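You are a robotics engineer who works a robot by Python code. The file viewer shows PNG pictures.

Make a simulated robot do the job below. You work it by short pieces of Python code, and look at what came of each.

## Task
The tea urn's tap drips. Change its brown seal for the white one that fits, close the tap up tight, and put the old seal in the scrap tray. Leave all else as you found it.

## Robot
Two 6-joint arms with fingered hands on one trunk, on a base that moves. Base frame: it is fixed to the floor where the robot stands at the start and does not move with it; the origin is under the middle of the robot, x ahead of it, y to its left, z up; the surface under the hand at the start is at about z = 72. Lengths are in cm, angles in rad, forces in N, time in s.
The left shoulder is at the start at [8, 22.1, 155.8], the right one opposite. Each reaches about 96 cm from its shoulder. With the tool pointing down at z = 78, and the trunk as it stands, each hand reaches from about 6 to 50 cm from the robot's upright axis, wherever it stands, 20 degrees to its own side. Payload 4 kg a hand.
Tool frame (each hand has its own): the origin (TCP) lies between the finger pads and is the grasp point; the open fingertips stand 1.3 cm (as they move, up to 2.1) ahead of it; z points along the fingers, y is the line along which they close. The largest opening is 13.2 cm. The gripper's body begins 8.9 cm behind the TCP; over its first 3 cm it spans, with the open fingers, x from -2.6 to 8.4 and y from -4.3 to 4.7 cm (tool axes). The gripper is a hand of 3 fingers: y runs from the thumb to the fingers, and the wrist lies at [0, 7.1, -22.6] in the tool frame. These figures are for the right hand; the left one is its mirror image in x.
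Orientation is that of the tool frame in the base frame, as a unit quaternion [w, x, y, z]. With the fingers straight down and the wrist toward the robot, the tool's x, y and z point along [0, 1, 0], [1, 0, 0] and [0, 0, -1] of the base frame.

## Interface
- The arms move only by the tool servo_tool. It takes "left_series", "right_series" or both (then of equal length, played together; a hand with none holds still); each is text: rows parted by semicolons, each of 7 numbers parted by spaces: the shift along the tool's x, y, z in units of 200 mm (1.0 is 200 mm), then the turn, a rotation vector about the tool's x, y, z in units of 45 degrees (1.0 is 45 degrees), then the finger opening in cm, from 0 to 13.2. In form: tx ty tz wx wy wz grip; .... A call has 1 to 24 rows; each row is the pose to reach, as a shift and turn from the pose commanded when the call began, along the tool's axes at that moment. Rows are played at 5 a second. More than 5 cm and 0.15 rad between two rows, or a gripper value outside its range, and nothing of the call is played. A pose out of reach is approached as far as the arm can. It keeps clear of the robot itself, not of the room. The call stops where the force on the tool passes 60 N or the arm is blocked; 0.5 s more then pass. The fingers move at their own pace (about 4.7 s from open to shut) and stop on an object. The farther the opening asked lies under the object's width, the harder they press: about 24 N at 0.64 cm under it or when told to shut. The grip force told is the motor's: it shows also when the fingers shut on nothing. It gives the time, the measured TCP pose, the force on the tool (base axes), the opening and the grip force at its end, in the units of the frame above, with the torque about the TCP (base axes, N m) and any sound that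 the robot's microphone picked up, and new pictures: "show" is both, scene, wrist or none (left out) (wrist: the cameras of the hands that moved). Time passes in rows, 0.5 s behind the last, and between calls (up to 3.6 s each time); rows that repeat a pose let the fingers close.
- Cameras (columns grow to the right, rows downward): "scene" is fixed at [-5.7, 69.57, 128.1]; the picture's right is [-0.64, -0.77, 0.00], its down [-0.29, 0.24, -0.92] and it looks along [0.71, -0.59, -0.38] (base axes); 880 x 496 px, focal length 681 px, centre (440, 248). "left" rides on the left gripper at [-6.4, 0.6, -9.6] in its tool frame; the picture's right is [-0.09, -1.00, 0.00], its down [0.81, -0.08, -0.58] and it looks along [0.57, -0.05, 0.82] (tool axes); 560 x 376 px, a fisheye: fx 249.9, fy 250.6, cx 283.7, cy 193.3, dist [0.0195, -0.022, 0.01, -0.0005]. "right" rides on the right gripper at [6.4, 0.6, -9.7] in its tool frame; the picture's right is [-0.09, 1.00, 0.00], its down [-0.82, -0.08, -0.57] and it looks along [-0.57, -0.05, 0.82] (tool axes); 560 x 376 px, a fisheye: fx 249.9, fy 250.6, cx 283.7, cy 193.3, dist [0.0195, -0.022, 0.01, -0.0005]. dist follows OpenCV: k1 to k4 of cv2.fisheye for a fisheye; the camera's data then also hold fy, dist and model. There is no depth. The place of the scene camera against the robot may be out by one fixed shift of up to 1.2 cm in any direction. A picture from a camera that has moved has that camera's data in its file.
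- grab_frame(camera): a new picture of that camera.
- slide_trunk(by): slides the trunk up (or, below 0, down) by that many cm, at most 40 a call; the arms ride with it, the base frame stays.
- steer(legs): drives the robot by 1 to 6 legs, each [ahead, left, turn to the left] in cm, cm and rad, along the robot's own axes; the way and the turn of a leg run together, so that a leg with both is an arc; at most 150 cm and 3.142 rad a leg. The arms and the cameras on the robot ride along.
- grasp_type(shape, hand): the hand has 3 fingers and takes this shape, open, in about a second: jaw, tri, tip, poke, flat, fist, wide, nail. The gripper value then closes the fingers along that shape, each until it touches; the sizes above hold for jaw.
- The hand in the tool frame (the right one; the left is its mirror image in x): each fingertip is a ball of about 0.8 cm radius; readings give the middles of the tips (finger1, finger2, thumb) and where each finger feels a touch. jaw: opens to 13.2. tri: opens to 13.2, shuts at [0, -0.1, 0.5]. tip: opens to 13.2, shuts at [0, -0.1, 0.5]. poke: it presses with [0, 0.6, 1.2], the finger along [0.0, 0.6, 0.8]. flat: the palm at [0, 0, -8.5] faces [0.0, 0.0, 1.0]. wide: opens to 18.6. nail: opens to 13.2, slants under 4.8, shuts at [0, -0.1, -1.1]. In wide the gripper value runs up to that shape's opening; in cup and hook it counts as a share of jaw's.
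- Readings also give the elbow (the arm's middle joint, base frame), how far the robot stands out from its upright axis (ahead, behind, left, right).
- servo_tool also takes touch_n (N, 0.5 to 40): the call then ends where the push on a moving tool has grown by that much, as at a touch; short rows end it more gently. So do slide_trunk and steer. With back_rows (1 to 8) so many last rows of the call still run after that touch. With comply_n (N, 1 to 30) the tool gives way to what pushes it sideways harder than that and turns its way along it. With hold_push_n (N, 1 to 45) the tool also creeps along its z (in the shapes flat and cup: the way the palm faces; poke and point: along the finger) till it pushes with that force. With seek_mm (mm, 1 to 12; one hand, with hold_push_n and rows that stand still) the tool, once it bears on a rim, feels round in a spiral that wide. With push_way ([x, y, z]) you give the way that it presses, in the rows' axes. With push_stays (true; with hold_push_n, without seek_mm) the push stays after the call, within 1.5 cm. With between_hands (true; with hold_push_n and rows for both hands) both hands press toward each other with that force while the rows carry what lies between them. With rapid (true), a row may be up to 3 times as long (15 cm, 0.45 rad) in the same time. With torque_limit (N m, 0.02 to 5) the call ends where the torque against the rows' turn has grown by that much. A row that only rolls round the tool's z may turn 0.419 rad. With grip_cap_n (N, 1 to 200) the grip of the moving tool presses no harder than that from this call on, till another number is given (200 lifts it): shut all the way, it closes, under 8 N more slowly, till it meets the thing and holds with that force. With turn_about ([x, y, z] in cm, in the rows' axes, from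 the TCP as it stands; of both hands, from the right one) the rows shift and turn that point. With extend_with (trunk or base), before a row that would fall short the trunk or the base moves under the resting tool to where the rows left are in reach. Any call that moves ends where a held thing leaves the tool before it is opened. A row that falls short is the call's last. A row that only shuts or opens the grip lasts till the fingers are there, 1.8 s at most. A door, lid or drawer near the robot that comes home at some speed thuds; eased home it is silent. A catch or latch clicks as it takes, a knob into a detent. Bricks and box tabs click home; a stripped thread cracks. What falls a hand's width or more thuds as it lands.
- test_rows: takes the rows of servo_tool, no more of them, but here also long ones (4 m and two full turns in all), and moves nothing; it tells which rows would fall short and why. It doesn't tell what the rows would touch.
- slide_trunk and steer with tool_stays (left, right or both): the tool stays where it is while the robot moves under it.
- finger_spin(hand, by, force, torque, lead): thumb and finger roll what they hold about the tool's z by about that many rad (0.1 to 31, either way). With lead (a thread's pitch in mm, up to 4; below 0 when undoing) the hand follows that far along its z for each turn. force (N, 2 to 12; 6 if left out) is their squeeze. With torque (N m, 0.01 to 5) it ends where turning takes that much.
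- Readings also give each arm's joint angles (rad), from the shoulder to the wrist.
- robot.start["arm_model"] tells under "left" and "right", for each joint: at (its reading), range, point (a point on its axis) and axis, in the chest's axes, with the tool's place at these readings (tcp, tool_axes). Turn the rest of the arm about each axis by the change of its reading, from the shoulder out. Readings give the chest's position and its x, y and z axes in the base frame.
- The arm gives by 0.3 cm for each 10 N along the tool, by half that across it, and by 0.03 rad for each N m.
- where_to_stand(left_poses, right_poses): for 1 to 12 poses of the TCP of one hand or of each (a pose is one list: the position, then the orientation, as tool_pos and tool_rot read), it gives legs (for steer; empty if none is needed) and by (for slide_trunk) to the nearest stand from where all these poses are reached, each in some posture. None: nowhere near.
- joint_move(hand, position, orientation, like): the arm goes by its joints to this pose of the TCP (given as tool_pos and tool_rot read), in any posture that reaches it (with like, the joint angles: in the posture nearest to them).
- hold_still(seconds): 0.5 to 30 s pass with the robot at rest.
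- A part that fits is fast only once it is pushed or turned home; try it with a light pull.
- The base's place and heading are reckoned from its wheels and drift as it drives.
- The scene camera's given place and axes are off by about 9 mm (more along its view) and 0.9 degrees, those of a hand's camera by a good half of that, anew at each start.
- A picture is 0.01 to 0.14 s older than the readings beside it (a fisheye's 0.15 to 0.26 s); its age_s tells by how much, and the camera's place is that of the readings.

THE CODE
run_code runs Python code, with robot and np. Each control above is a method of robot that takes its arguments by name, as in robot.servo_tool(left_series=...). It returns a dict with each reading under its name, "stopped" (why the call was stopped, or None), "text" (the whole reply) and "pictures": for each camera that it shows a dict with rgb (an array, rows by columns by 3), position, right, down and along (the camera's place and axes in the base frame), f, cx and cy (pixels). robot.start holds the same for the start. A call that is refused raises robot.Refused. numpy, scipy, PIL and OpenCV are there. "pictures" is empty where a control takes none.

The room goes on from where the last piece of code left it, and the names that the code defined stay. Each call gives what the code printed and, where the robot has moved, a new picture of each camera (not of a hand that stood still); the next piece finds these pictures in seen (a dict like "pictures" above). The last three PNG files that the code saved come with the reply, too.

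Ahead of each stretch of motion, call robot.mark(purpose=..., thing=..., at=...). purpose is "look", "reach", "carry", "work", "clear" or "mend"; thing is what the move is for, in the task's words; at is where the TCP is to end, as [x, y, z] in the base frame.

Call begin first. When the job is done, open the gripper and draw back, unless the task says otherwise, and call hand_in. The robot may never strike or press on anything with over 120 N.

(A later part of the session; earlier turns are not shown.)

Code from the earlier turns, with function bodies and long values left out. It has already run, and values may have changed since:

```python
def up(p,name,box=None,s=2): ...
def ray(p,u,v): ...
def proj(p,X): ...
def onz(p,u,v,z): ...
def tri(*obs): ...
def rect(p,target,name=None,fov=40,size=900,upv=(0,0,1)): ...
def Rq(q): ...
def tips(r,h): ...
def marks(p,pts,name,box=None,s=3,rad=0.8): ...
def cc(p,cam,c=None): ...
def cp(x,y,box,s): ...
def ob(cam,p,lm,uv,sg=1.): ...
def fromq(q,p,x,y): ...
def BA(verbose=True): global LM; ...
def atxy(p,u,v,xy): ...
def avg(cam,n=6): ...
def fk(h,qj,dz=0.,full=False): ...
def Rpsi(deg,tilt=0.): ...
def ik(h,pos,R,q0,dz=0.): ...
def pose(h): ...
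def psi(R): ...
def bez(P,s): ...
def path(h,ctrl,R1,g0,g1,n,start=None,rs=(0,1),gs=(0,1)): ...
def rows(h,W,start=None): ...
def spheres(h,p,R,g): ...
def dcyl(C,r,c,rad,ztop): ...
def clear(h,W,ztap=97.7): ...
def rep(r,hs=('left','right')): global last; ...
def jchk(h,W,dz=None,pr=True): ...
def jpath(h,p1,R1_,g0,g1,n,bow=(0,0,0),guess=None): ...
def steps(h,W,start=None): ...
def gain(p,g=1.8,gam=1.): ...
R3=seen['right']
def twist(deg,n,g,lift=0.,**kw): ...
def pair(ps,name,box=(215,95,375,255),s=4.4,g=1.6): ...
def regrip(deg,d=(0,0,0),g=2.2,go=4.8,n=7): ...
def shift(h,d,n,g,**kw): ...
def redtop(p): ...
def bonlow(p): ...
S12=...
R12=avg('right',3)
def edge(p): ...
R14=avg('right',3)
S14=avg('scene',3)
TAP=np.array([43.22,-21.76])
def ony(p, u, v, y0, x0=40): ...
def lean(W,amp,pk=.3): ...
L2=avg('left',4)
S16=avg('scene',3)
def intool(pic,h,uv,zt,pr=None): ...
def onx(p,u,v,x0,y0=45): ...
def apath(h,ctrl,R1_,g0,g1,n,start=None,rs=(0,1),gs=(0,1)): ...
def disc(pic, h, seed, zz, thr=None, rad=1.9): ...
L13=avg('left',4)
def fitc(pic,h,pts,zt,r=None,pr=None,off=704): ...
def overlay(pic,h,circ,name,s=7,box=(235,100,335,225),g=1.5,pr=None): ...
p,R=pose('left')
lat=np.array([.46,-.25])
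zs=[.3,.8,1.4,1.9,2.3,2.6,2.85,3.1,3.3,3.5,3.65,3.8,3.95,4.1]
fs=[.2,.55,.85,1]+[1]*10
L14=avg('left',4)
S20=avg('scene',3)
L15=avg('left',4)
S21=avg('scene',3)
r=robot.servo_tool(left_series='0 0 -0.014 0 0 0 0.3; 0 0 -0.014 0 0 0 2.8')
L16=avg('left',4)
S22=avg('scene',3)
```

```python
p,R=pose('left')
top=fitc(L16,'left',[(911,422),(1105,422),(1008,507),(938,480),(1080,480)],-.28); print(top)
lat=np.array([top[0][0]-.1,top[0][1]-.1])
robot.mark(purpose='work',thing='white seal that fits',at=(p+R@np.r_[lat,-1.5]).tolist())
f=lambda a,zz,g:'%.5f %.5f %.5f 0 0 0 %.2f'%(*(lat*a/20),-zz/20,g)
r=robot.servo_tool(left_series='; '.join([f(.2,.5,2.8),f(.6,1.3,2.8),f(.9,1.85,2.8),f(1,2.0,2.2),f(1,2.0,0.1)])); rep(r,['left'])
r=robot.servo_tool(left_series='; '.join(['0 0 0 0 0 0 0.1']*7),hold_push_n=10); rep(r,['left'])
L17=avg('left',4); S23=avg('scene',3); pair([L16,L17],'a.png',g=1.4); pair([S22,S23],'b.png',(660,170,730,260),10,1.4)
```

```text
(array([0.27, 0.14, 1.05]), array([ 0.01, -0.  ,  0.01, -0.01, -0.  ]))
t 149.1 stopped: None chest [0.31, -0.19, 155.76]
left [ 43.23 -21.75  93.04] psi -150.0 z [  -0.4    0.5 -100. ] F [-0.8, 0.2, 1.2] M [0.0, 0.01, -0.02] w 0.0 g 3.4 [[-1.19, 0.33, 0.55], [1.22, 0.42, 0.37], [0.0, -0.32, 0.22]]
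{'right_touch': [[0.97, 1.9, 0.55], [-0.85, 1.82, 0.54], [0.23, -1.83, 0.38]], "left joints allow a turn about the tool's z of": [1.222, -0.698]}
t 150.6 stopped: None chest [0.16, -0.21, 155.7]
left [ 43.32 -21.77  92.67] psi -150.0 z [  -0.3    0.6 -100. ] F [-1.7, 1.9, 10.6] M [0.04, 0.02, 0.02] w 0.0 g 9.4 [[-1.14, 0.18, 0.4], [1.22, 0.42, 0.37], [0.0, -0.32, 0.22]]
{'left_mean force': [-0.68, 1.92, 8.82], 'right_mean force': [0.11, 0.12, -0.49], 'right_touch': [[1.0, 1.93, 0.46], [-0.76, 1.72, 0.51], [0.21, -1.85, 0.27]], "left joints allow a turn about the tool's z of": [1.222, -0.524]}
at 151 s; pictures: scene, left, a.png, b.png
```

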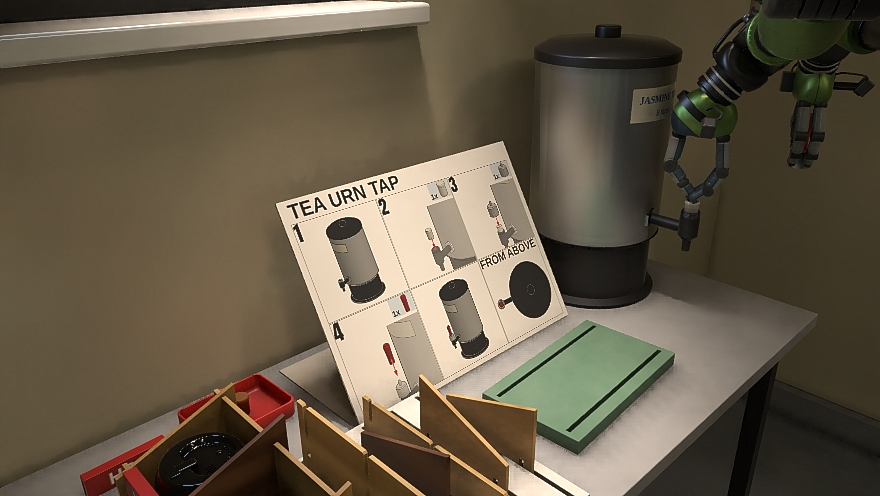

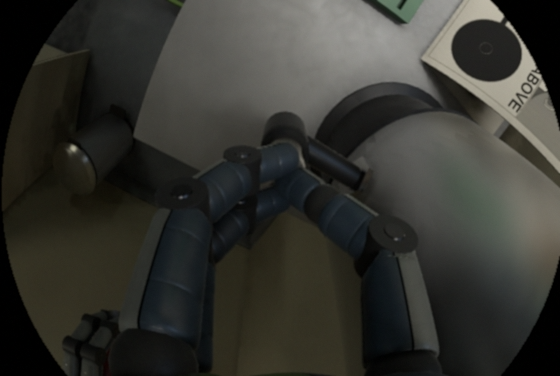

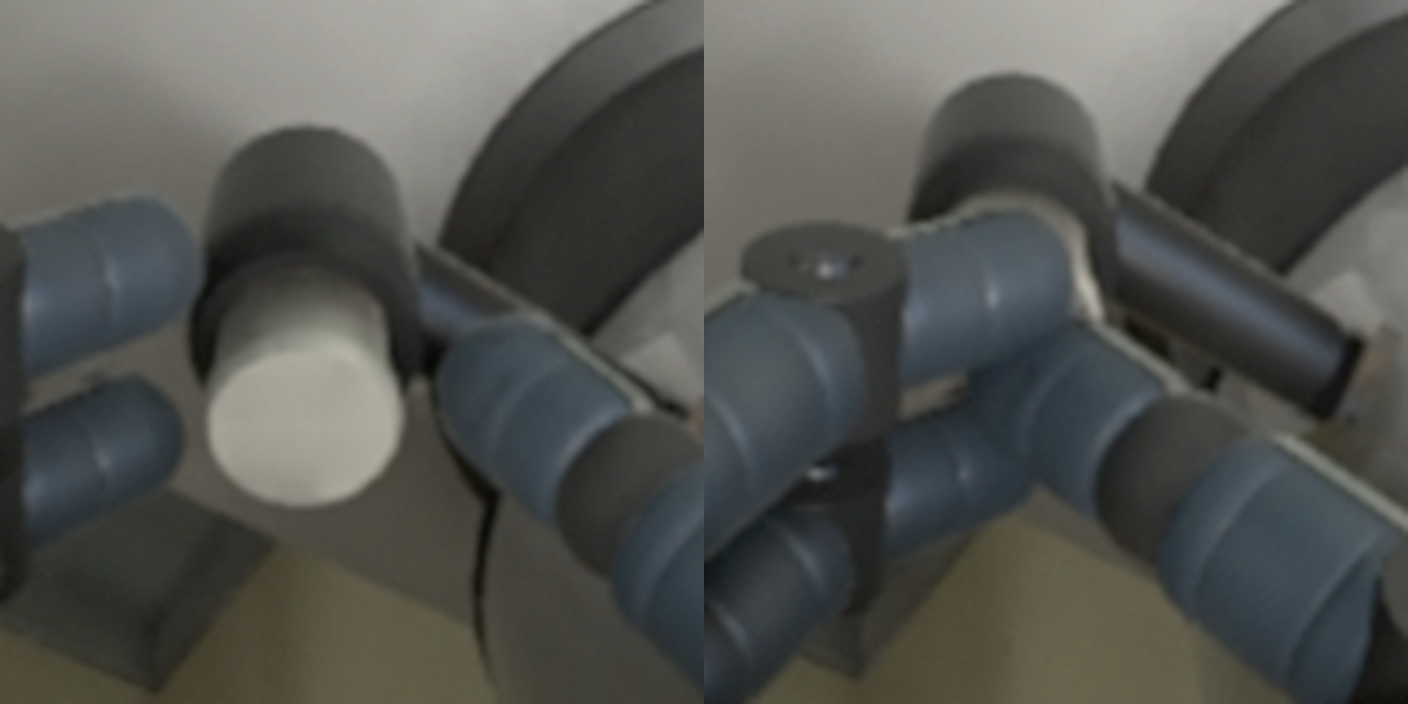

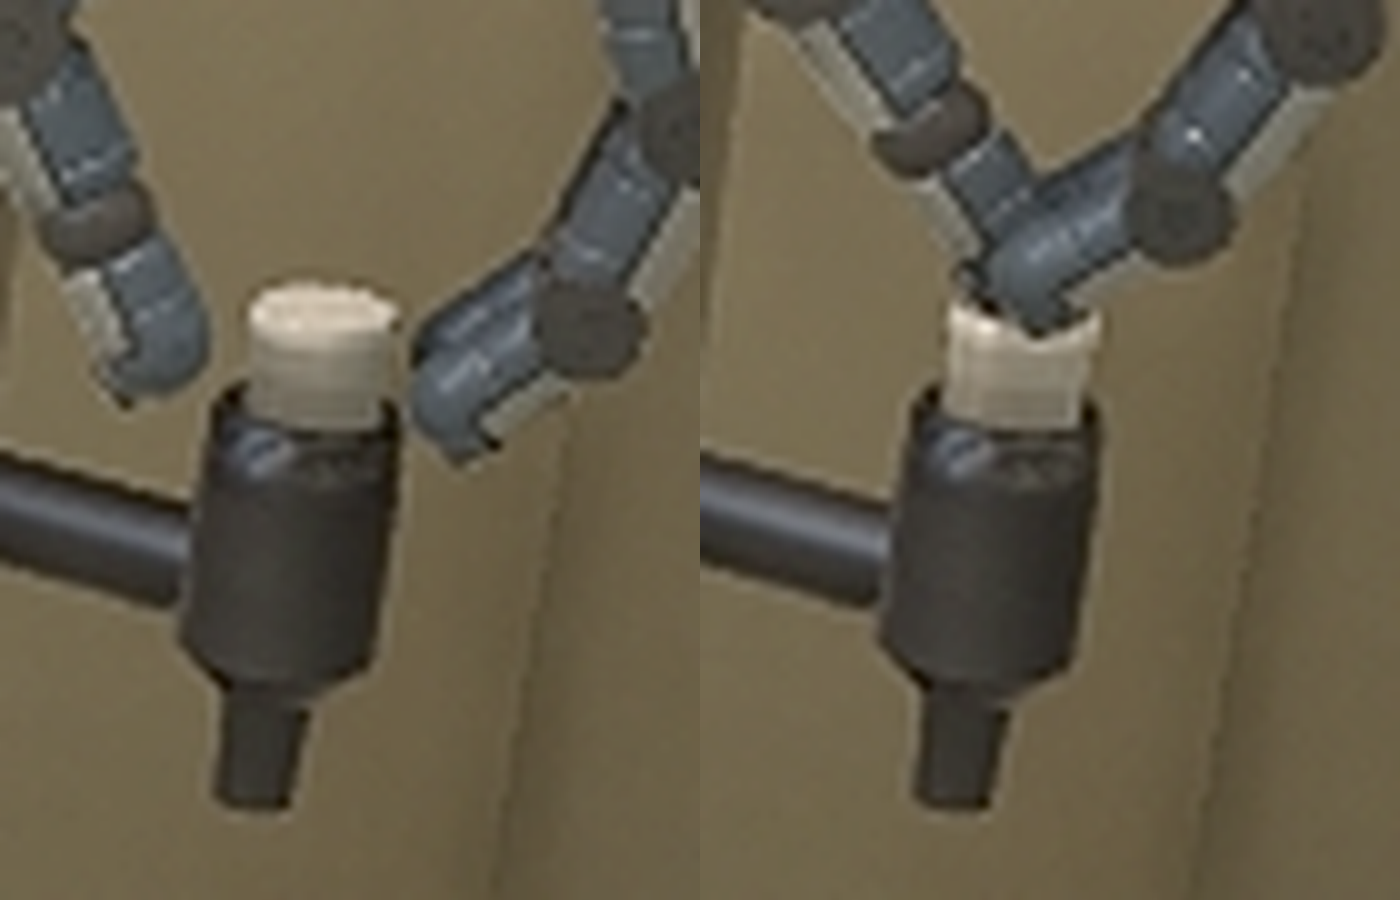

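```python
lp=np.array([42.5,3,94.])
WL=apath('left',[(43.2,-21.7,97.5),(37,-14,96),lp],Rpsi(-165),.1,8,14,gs=(.12,.9),rs=(.1,1))
rp=np.array([43.45,-21.72,94.8])
WR=apath('right',[(39,-27,95.7),rp],Rpsi(169),2,2,16,rs=(.05,1))
WR=[(*pose('right'),2.)]*5+WR; WL+=[WL[-1]]*(len(WR)-len(WL))
jchk('left',WL);jchk('right',WR); clear('left',WL[:14],91.3)
print([round(float(min(np.linalg.norm(a-b)-ra-rb for a,ra in zip(*spheres('left',*wl)) for b,rb in zip(*spheres('right',*wr)))),1) for wl,wr in zip(WL,WR)])
SPARK=avg('scene',3); PPARK=pose('right')
t=robot.test_rows(left_series=rows('left',WL),right_series=rows('right',WR))['text']; print(t)
if 'fall short' not in t:
    robot.mark(purpose='carry',thing="tap's bonnet",at=rp.tolist())
    r=robot.servo_tool(left_series=rows('left',WL),right_series=rows('right',WR)); rep(r)
    R16=avg('right',4); S24=avg('scene',3); L18=avg('left',3)
    pair([R12,R14,R16],'a.png',(225,85,345,345),4,1.3); pair([S14,S24],'b.png',(660,125,740,260),8,1.4)
    rect(gain(cc(L18,'left'),1.5,.7),np.r_[TAP,92],'c.png',fov=35,size=800)
```

```text
[-0.65 -0.09  0.    1.73 -0.57 -1.22 -2.15] ['0.0/0.58', '0.0/0.53', '0.0/0.49', '0.0/0.48', '0.0/0.47', '0.0/0.49', '0.0/0.52', '0.0/0.55', '0.0/0.6', '0.0/0.64', '0.0/0.69', '0.0/0.73', '0.0/0.76', '0.0/0.79', '0.0/0.79', '0.0/0.79', '0.0/0.79', '0.0/0.79', '0.0/0.79', '0.0/0.79', '0.0/0.79']
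[-0.06 -0.25  0.    1.9  -0.19 -0.98 -2.84] ['0.0/0.32', '0.0/0.32', '0.0/0.32', '0.0/0.32', '0.0/0.32', '0.0/0.34', '0.0/0.34', '0.0/0.33', '0.0/0.31', '0.0/0.29', '0.0/0.27', '0.0/0.26', '0.0/0.25', '0.0/0.24', '0.0/0.23', '0.0/0.22', '0.0/0.22', '0.0/0.2', '0.0/0.19', '0.0/0.18', '0.0/0.16']
[ 43.21 -21.64  93.59] -150 0.1 urn 2.4 (6) tap 0.8 (2)
[ 42.76 -20.96  94.71] -150 0.1 urn 2.8 (6) tap 1.9 (1)
[ 42.02 -19.54  95.49] -151 0.4 urn 3.5 (6) tap 2.7 (1)
[ 41.29 -17.6   95.83] -152 1.2 urn 4.4 (6) tap 3.7 (1)
[ 40.72 -15.33  95.89] -154 2.1 urn 5.4 (6) tap 5.2 (1)
[ 40.36 -12.87  95.77] -155 3.0 urn 6.5 (6) tap 7.1 (1)
[ 40.23 -10.31  95.56] -157 3.9 urn 7.6 (6) tap 9.2 (1)
[40.31 -7.76 95.28] -158 4.9 urn 8.8 (6) tap 11.3 (1)
[40.56 -5.29 95.  ] -160 5.8 urn 9.8 (9) tap 13.4 (1)
[40.94 -3.   94.72] -161 6.7 urn 10.7 (9) tap 15.5 (1)
[41.38 -0.96 94.47] -162 7.5 urn 11.7 (9) tap 17.3 (1)
[41.83  0.77 94.27] -164 8.0 urn 12.5 (9) tap 18.9 (1)
[42.22  2.11 94.11] -164 8.0 urn 13.2 (9) tap 20.1 (1)
[42.5  3.  94. ] -165 8.0 urn 13.7 (9) tap 20.9 (1)
[5.6, 6.1, 7.6, 9.7, 12.2, 14.1, 15.8, 17.4, 18.7, 19.6, 20.2, 20.4, 20.2, 19.5, 17.9, 16.5, 15.1, 13.9, 13.0, 12.4, 12.0]
every row is in reach
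left fingertips at the last pose, as now bent (base frame): [[41.9, 4.1, 93.1], [42.4, 1.8, 93.1], [42.8, 3.1, 93.2]]
right fingertips at the last pose, as now bent (base frame): [[40.8, -22.3, 94.3], [41.6, -20.0, 94.3], [45.7, -22.1, 94.5]]
t 155.5 stopped: None chest [0.25, -0.14, 155.71]
left [42.43  3.06 93.47] psi -165.0 z [  -0.5   -0.4 -100. ] F [-0.2, 0.3, -0.1] M [0.0, 0.01, 0.03] w 8.05 g 0.0 [[-1.23, 4.73, 0.55], [1.21, 4.82, 0.58], [-0.01, -4.92, 0.39]]
right [ 43.38 -21.46  94.79] psi 169.0 z [   0.2    0.1 -100. ] F [0.0, 0.0, -0.7] M [-0.02, 0.0, 0.01] w 3.2 g 16.8 [[1.19, 2.39, 0.47], [-1.23, 2.11, 0.56], [-0.03, -2.39, 0.29]]
{'right_touch': [[0.99, 1.94, 0.48], [-0.82, 1.63, 0.49], [0.12, -1.79, 0.26]], "left joints allow a turn about the tool's z of": [0.524, -1.222], "right joints allow a turn about the tool's z of": [1.745, 0.0]}
at 155 s; pictures: scene, right, left, a.png, b.png, c.png
```

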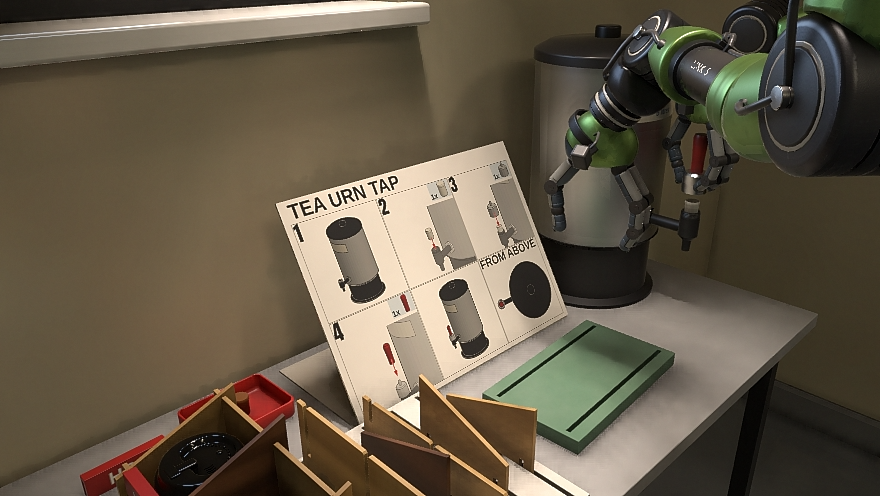

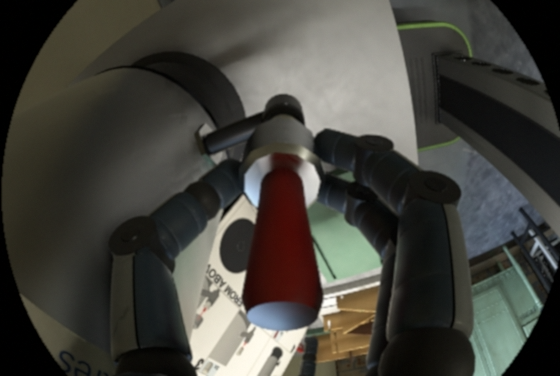

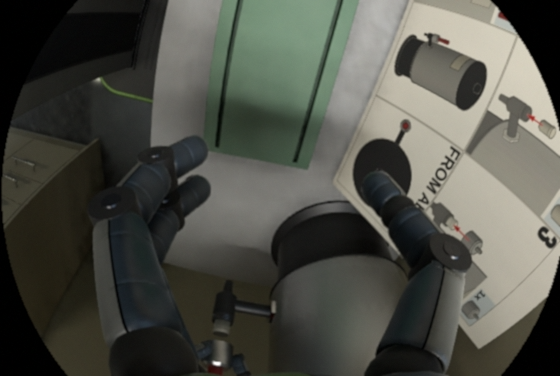

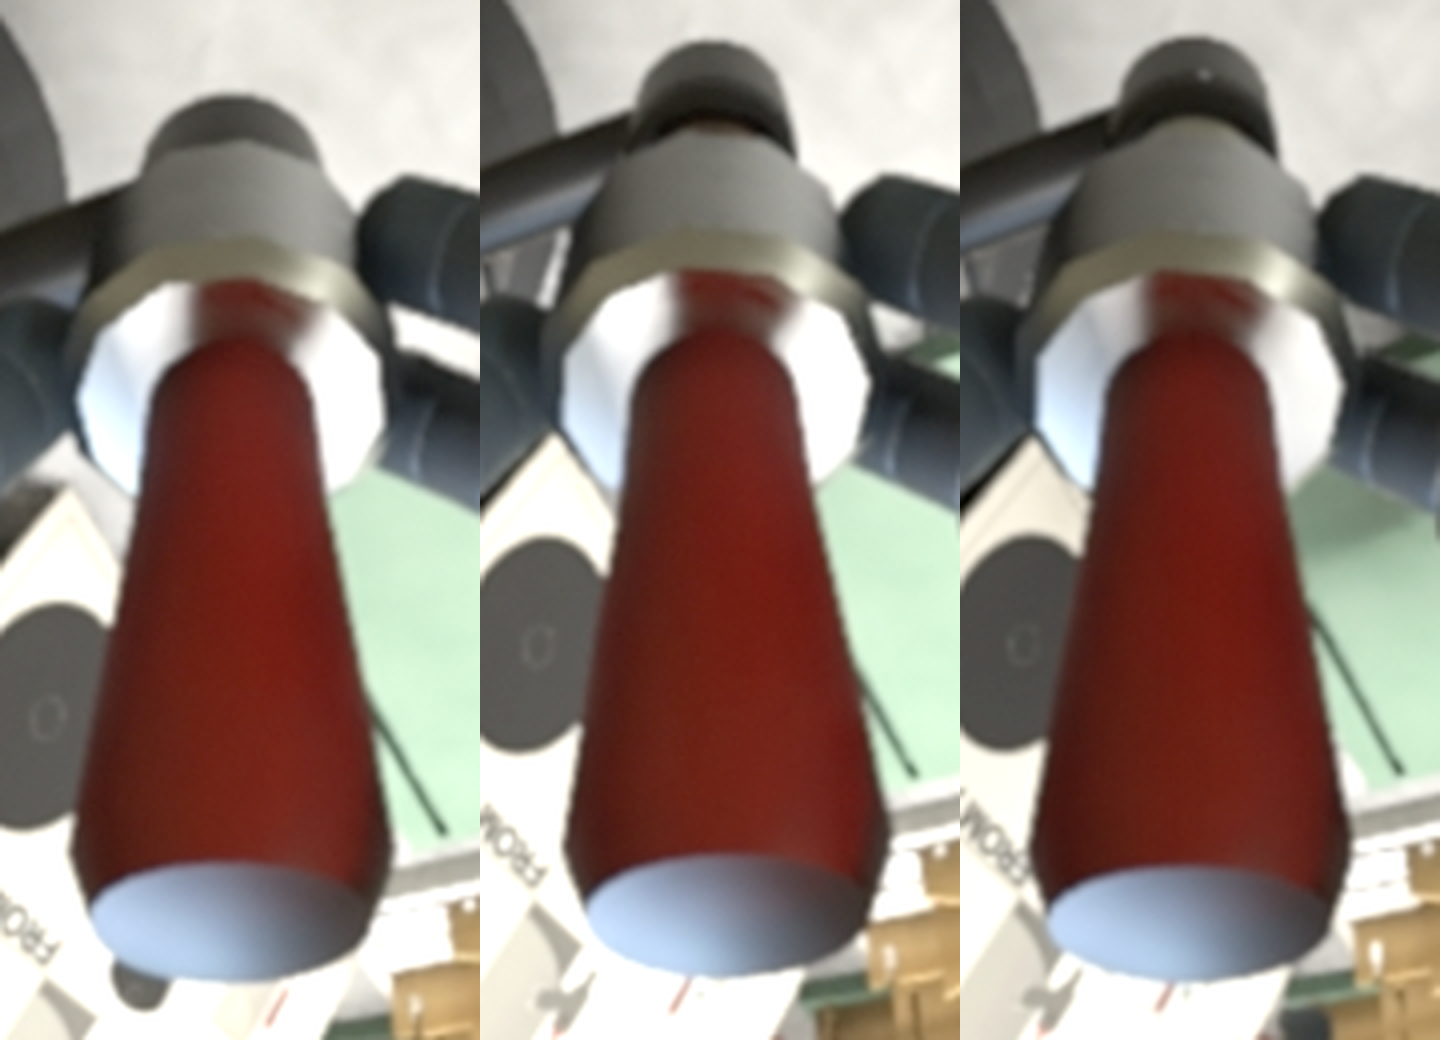

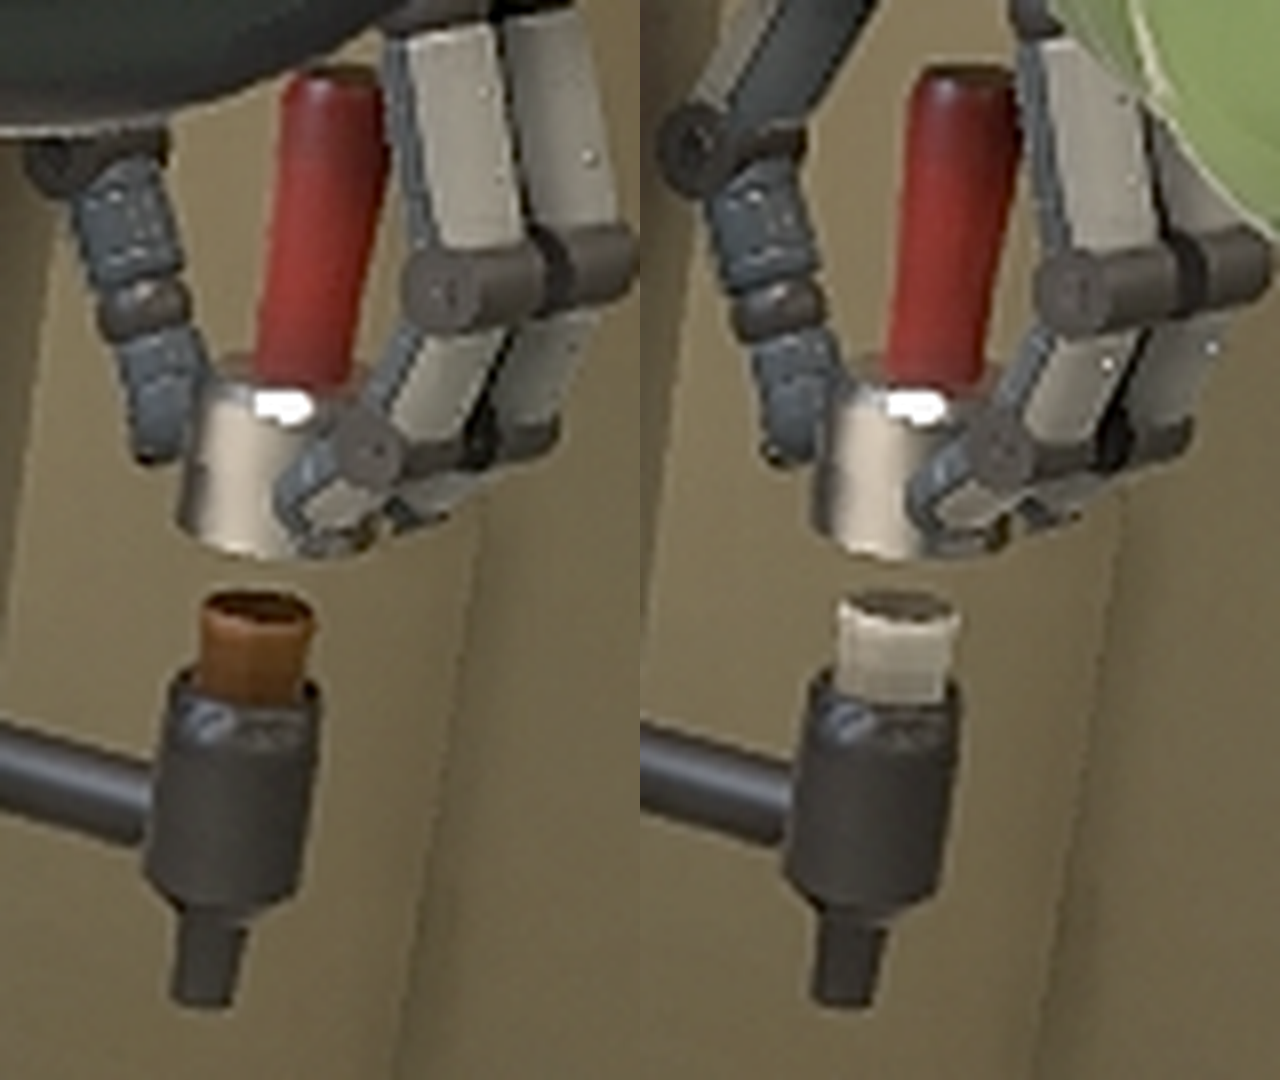

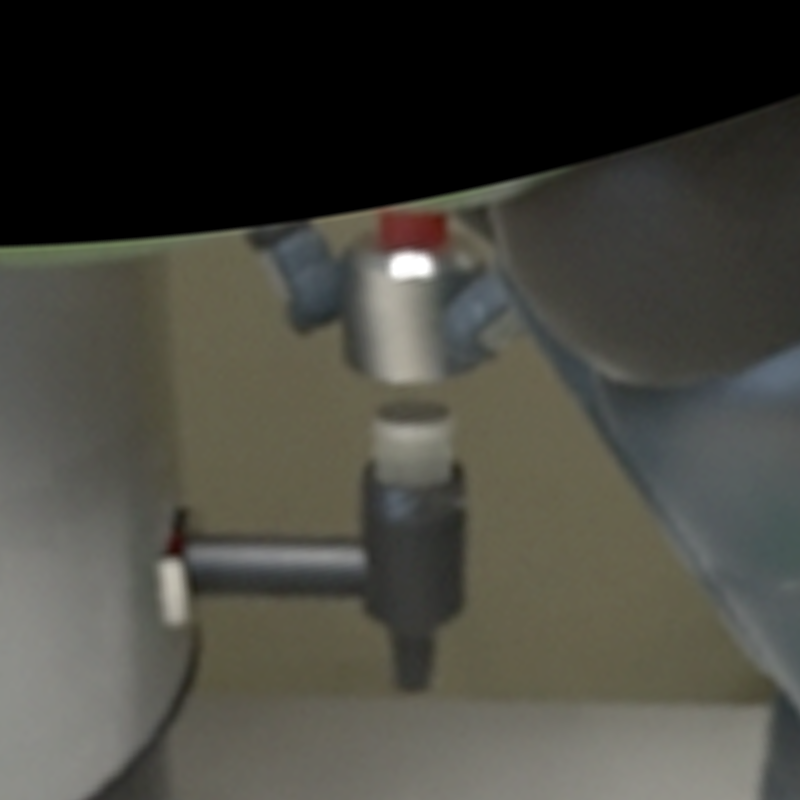

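```python
p,R=pose('right'); lat=(R.T@np.array([-.12,-.11,0]))[:2]
zs=[.25,.65,1.1,1.55,2.0,2.4,2.75,3.05,3.3,3.5,3.65,3.8,3.95,4.1]; fs=[.35,.8,1,1]+[1]*10
robot.mark(purpose='carry',thing="tap's bonnet",at=(p+R@np.r_[lat,3.5]).tolist())
r=robot.servo_tool(right_series='; '.join('%.5f %.5f %.5f 0 0 0 2.0'%(*(lat*f/20),zz/20) for f,zz in zip(fs,zs)),touch_n=4); rep(r,['right'])
R17=avg('right',4); S25=avg('scene',3); L19=avg('left',3); print(bonlow(S25),edge(S25))
pair([R12,R16,R17],'a.png',(225,85,345,345),4,1.3); pair([S12,S25],'b.png',(660,125,740,260),8,1.4)
_=rect(gain(cc(L19,'left'),1.5,.7),np.r_[TAP,92],'c.png',fov=35,size=800)
```

```text
t 158.3 stopped: stopped in row 12 (right hand): the force on the tool changed by as much as was asked; the commanded pose now lies on the row's line, as far along as the tool got chest [0.3, -0.09, 155.7]
right [ 43.33 -21.53  91.36] psi 169.1 z [   0.    0. -100.] F [-0.7, 3.5, -2.9] M [0.02, -0.02, 0.01] w 3.14 g 20.6 [[1.19, 2.39, 0.47], [-1.23, 2.11, 0.56], [-0.03, -2.39, 0.29]]
{'right_touch': [[1.0, 1.9, 0.58], [-0.79, 1.71, 0.51], [0.04, -1.77, 0.25]], "right joints allow a turn about the tool's z of": [1.92, 0.0], 'stopped in row 12 (right hand)': "the force on the tool changed by as much as was asked; the commanded pose now lies on the row's line, as far along as the tool got"}
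[115. 121.  66.  24.  19.  20.  20.  22.  23.  24.  24.  25.] 2.463917525773196
at 158 s; pictures: scene, right, a.png, b.png, c.png
```

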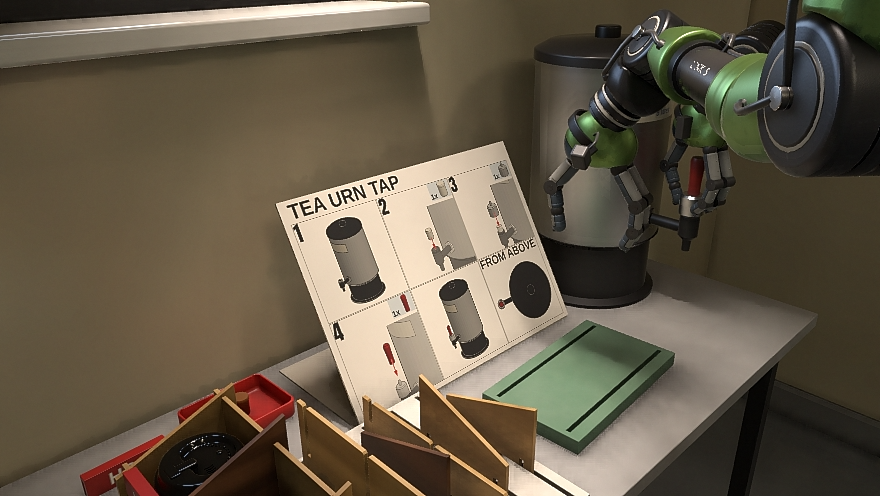

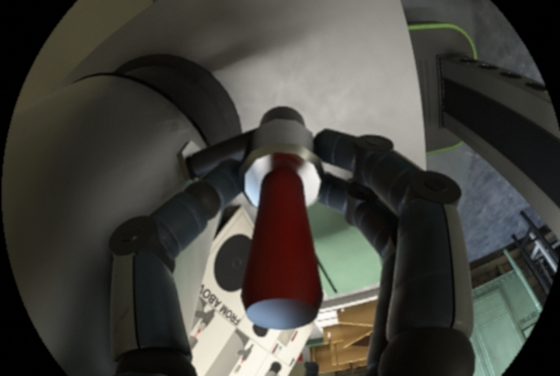

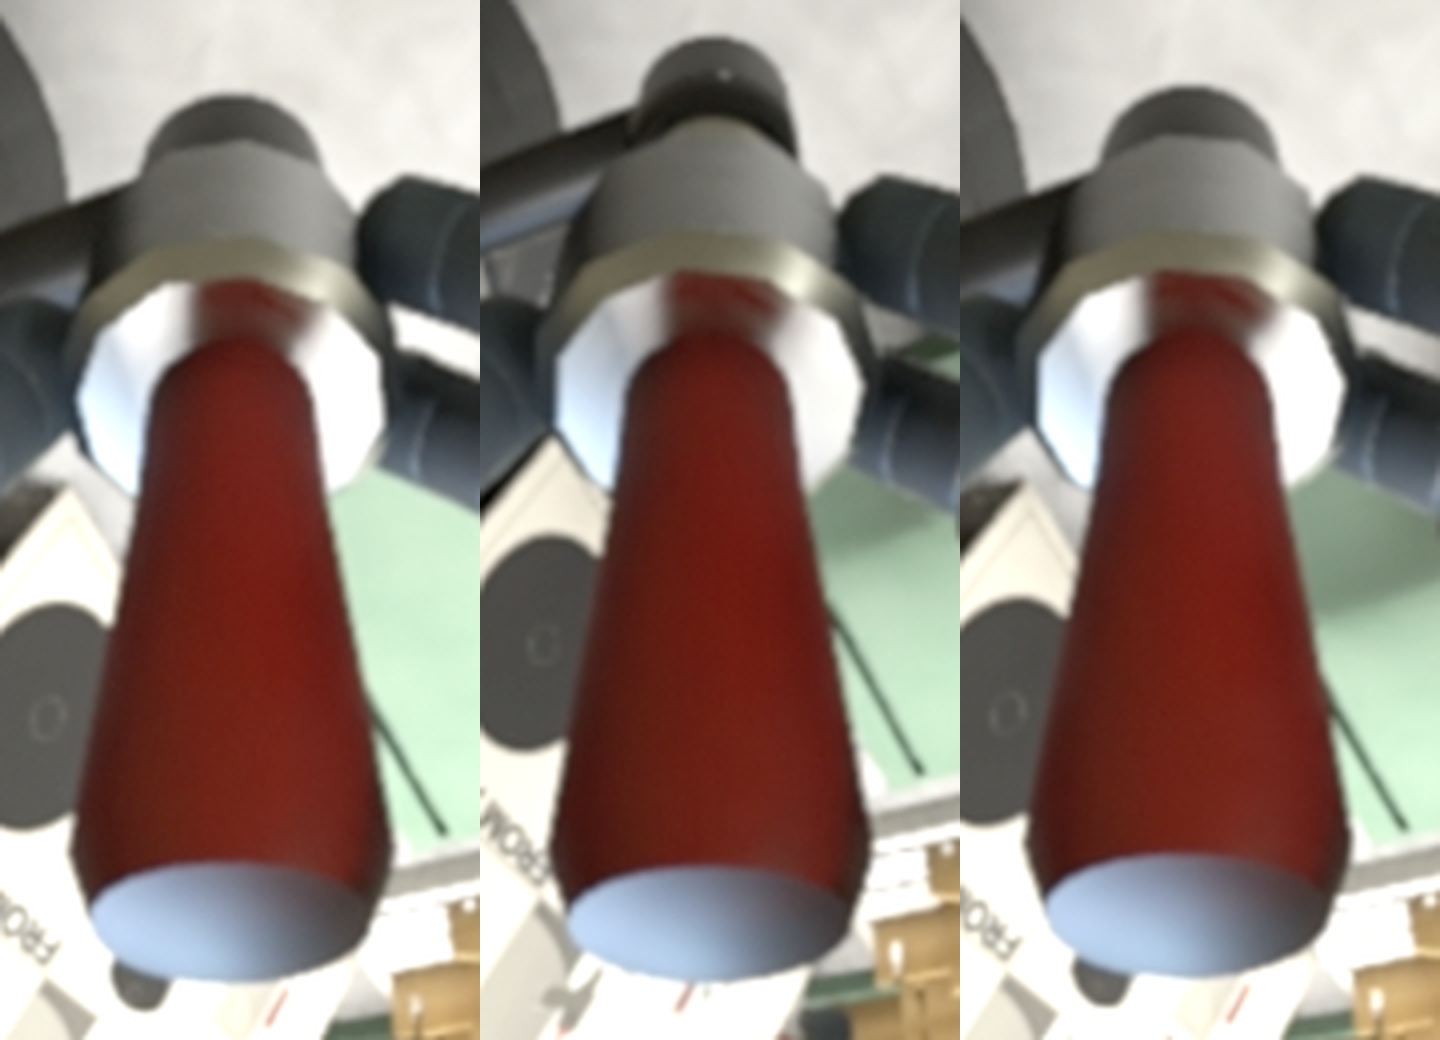

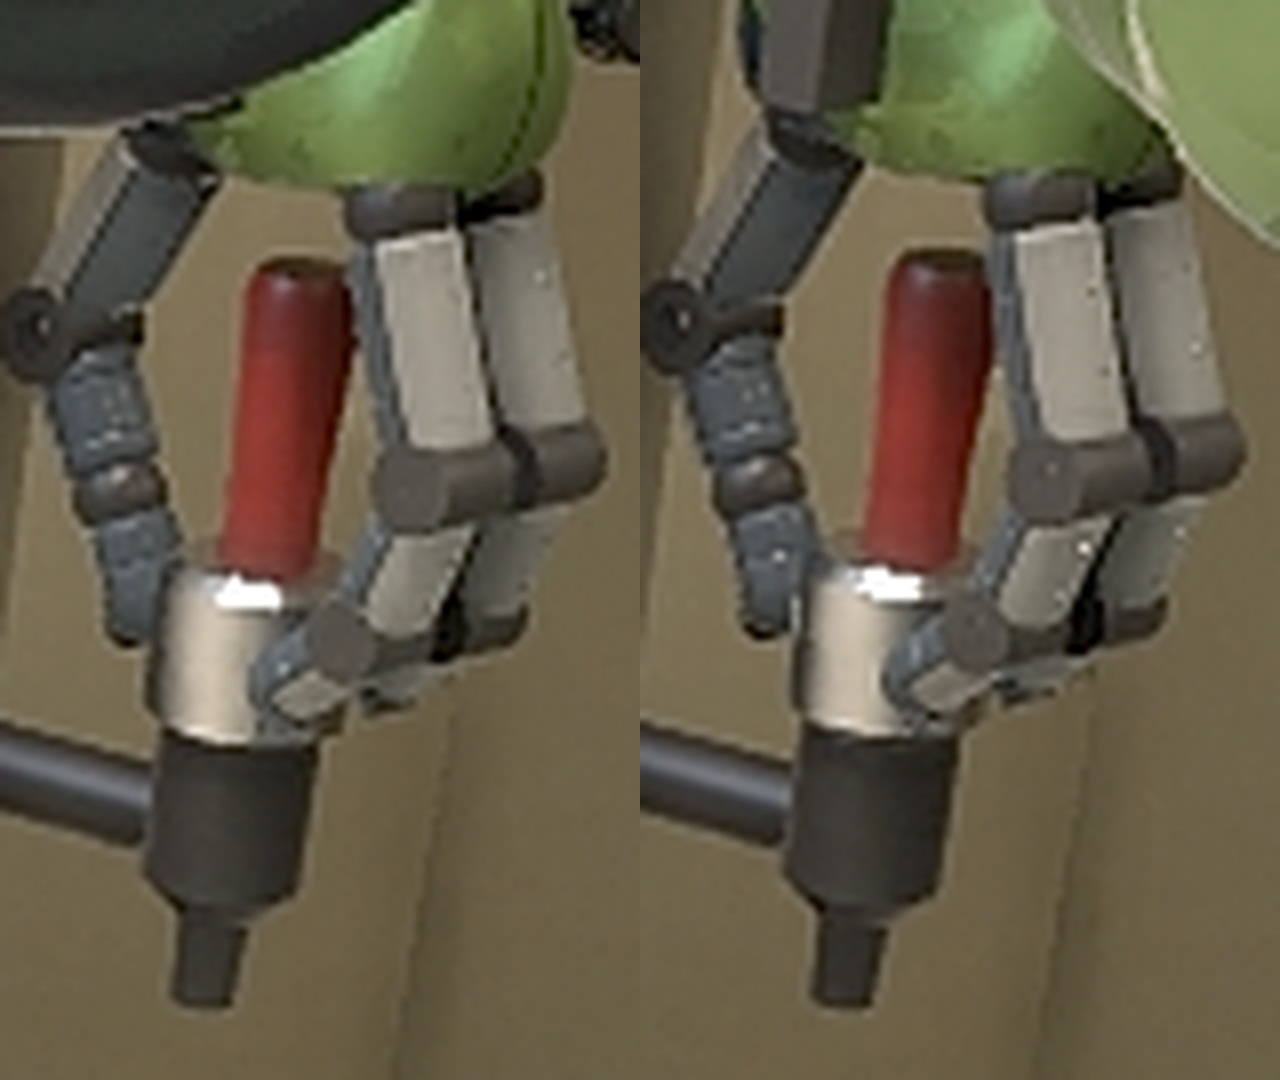

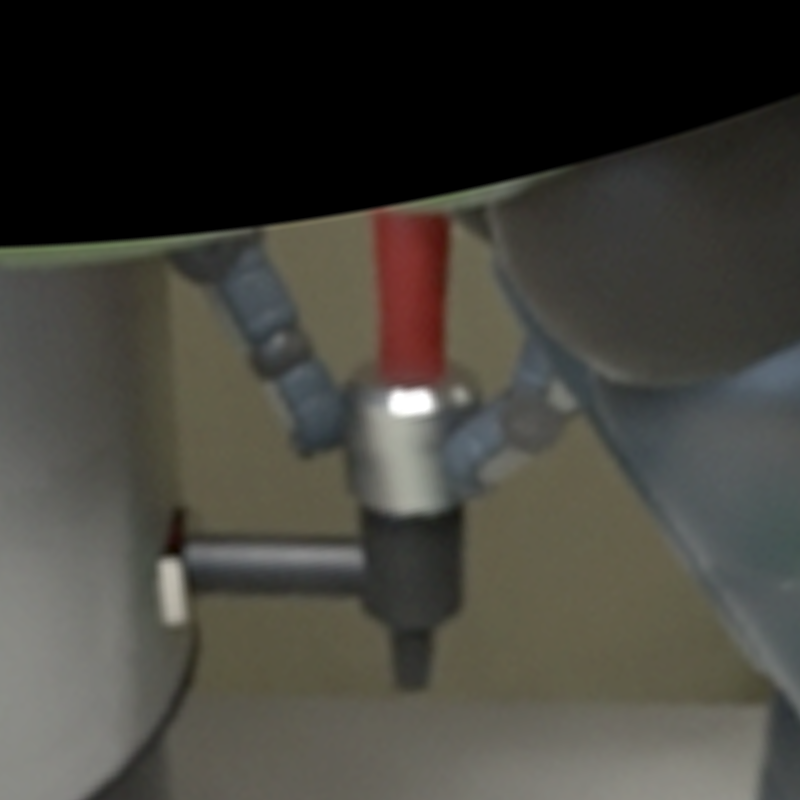

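```python
CT=[0.1,0.16,0]
robot.mark(purpose='work',thing="tap's bonnet",at=(pose('right')[0]-[0,0,.1]).tolist())
r=twist(-95,10,2.0,lift=-.24,torque_limit=.35); back=95
S26=avg('scene',3); print(bonlow(S26),edge(S26))
R18=avg('right',3); L20=avg('left',3)
pair([R3,R17,R18],'a.png',(225,85,345,345),4,1.3); pair([S25,S26],'b.png',(660,125,740,260),8,1.4)
```

```text
t 161.0 stopped: None chest [0.37, -0.12, 155.7]
right [ 43.36 -21.95  91.2 ] psi 73.9 z [   0.8   -0.3 -100. ] F [5.6, 0.0, 0.4] M [0.04, 0.0, 0.01] w 3.15 g 23.8 [[1.19, 2.39, 0.47], [-1.23, 2.11, 0.56], [-0.03, -2.39, 0.29]]
{'right_touch': [[1.01, 1.84, 0.53], [-0.79, 1.66, 0.46], [0.04, -1.82, 0.33]], "right joints allow a turn about the tool's z of": [0.349, -1.745]}
[77. 95. 61. 19. 17. 17. 18. 19. 20. 21. 22. 22.] 2.3846153846153846
at 161 s; pictures: scene, right, a.png, b.png
```

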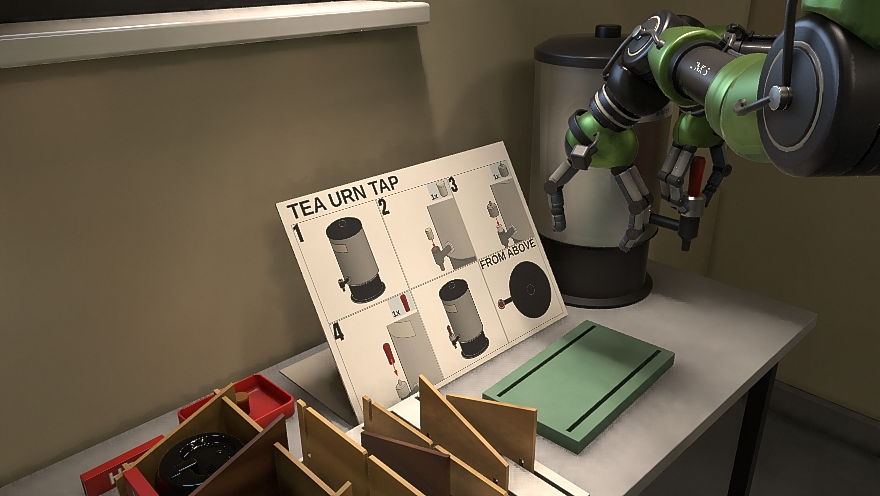

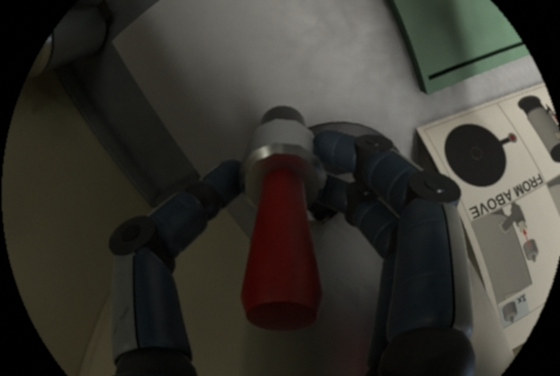

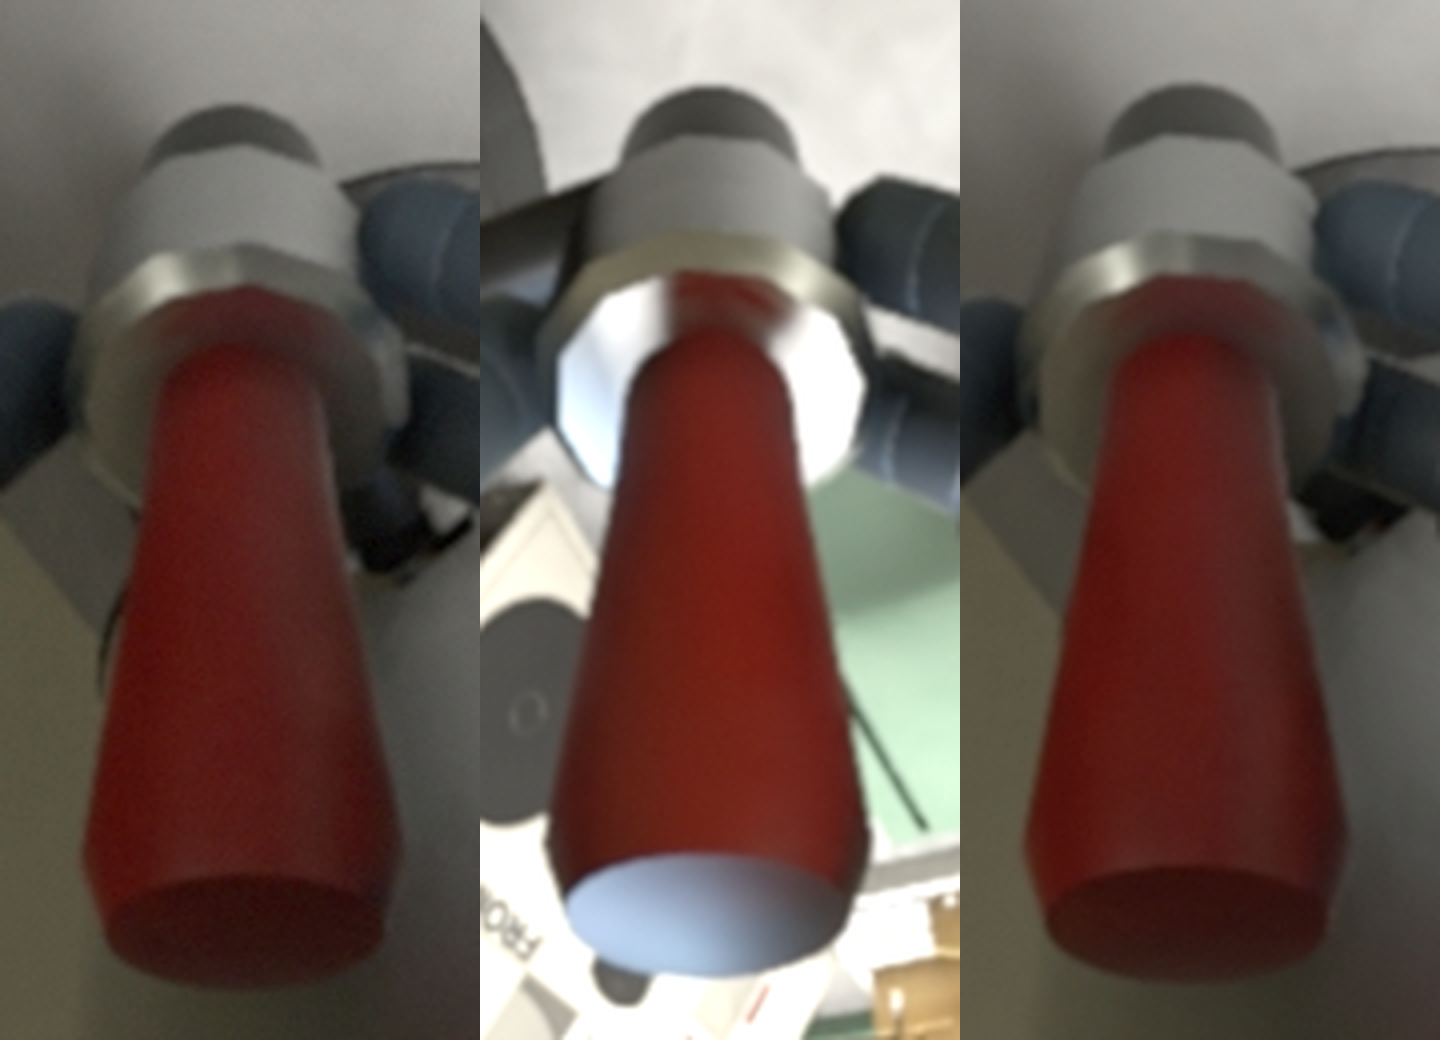

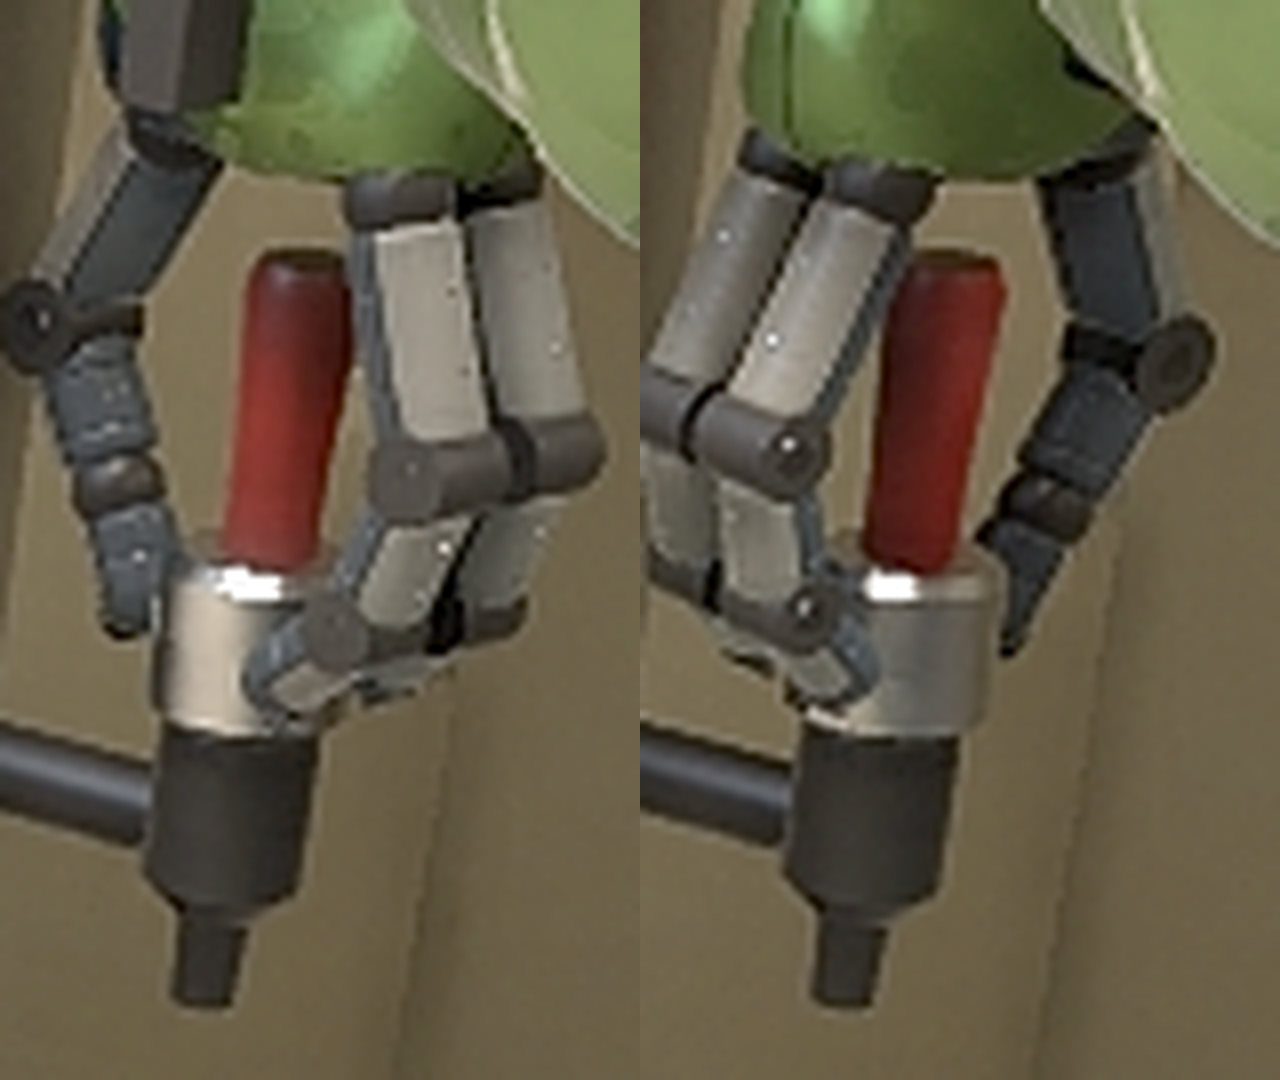

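```python
robot.mark(purpose='work',thing="tap's bonnet",at=(pose('right')[0]-[0,0,.06]).tolist())
r=regrip(95,(0.07,0.04,0.06),g=2.0)
S27=avg('scene',3); e0=edge(S27); print(bonlow(S27),e0)
if r['stopped'] is None and e0>2.55:
    r=twist(-95,10,2.0,lift=-.13,torque_limit=.35); back+=95
S28=avg('scene',3); pair([S27,S28],'b.png',(660,125,740,260),8,1.4)
```

```text
t 166.3 stopped: None chest [0.21, 0.02, 155.73]
right [ 43.44 -21.73  91.28] psi 169.0 z [   0.1    0.6 -100. ] F [2.3, 1.8, 0.8] M [0.01, 0.04, 0.02] w 3.25 g 18.0 [[1.25, 2.46, 0.5], [-1.17, 2.25, 0.46], [-0.08, -2.31, 0.26]]
{'right_touch': [[1.05, 1.94, 0.57], [-0.81, 1.77, 0.55], [0.06, -1.77, 0.36]], "right joints allow a turn about the tool's z of": [1.92, 0.0]}
[118. 124.  79.  22.  19.  20.  21.  22.  23.  24.  25.  25.] 2.57
t 168.9 stopped: None chest [0.32, 0.06, 155.71]
right [ 43.23 -21.93  91.13] psi 73.8 z [   0.6    0.1 -100. ] F [3.1, 1.9, -0.2] M [0.06, -0.05, 0.0] w 3.17 g 24.1 [[1.19, 2.46, 0.56], [-1.17, 2.25, 0.46], [-0.08, -2.31, 0.26]]
{'right_touch': [[0.95, 1.99, 0.51], [-0.89, 1.95, 0.56], [0.1, -1.74, 0.25]], "right joints allow a turn about the tool's z of": [0.349, -1.745]}
at 169 s; pictures: scene, b.png
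```

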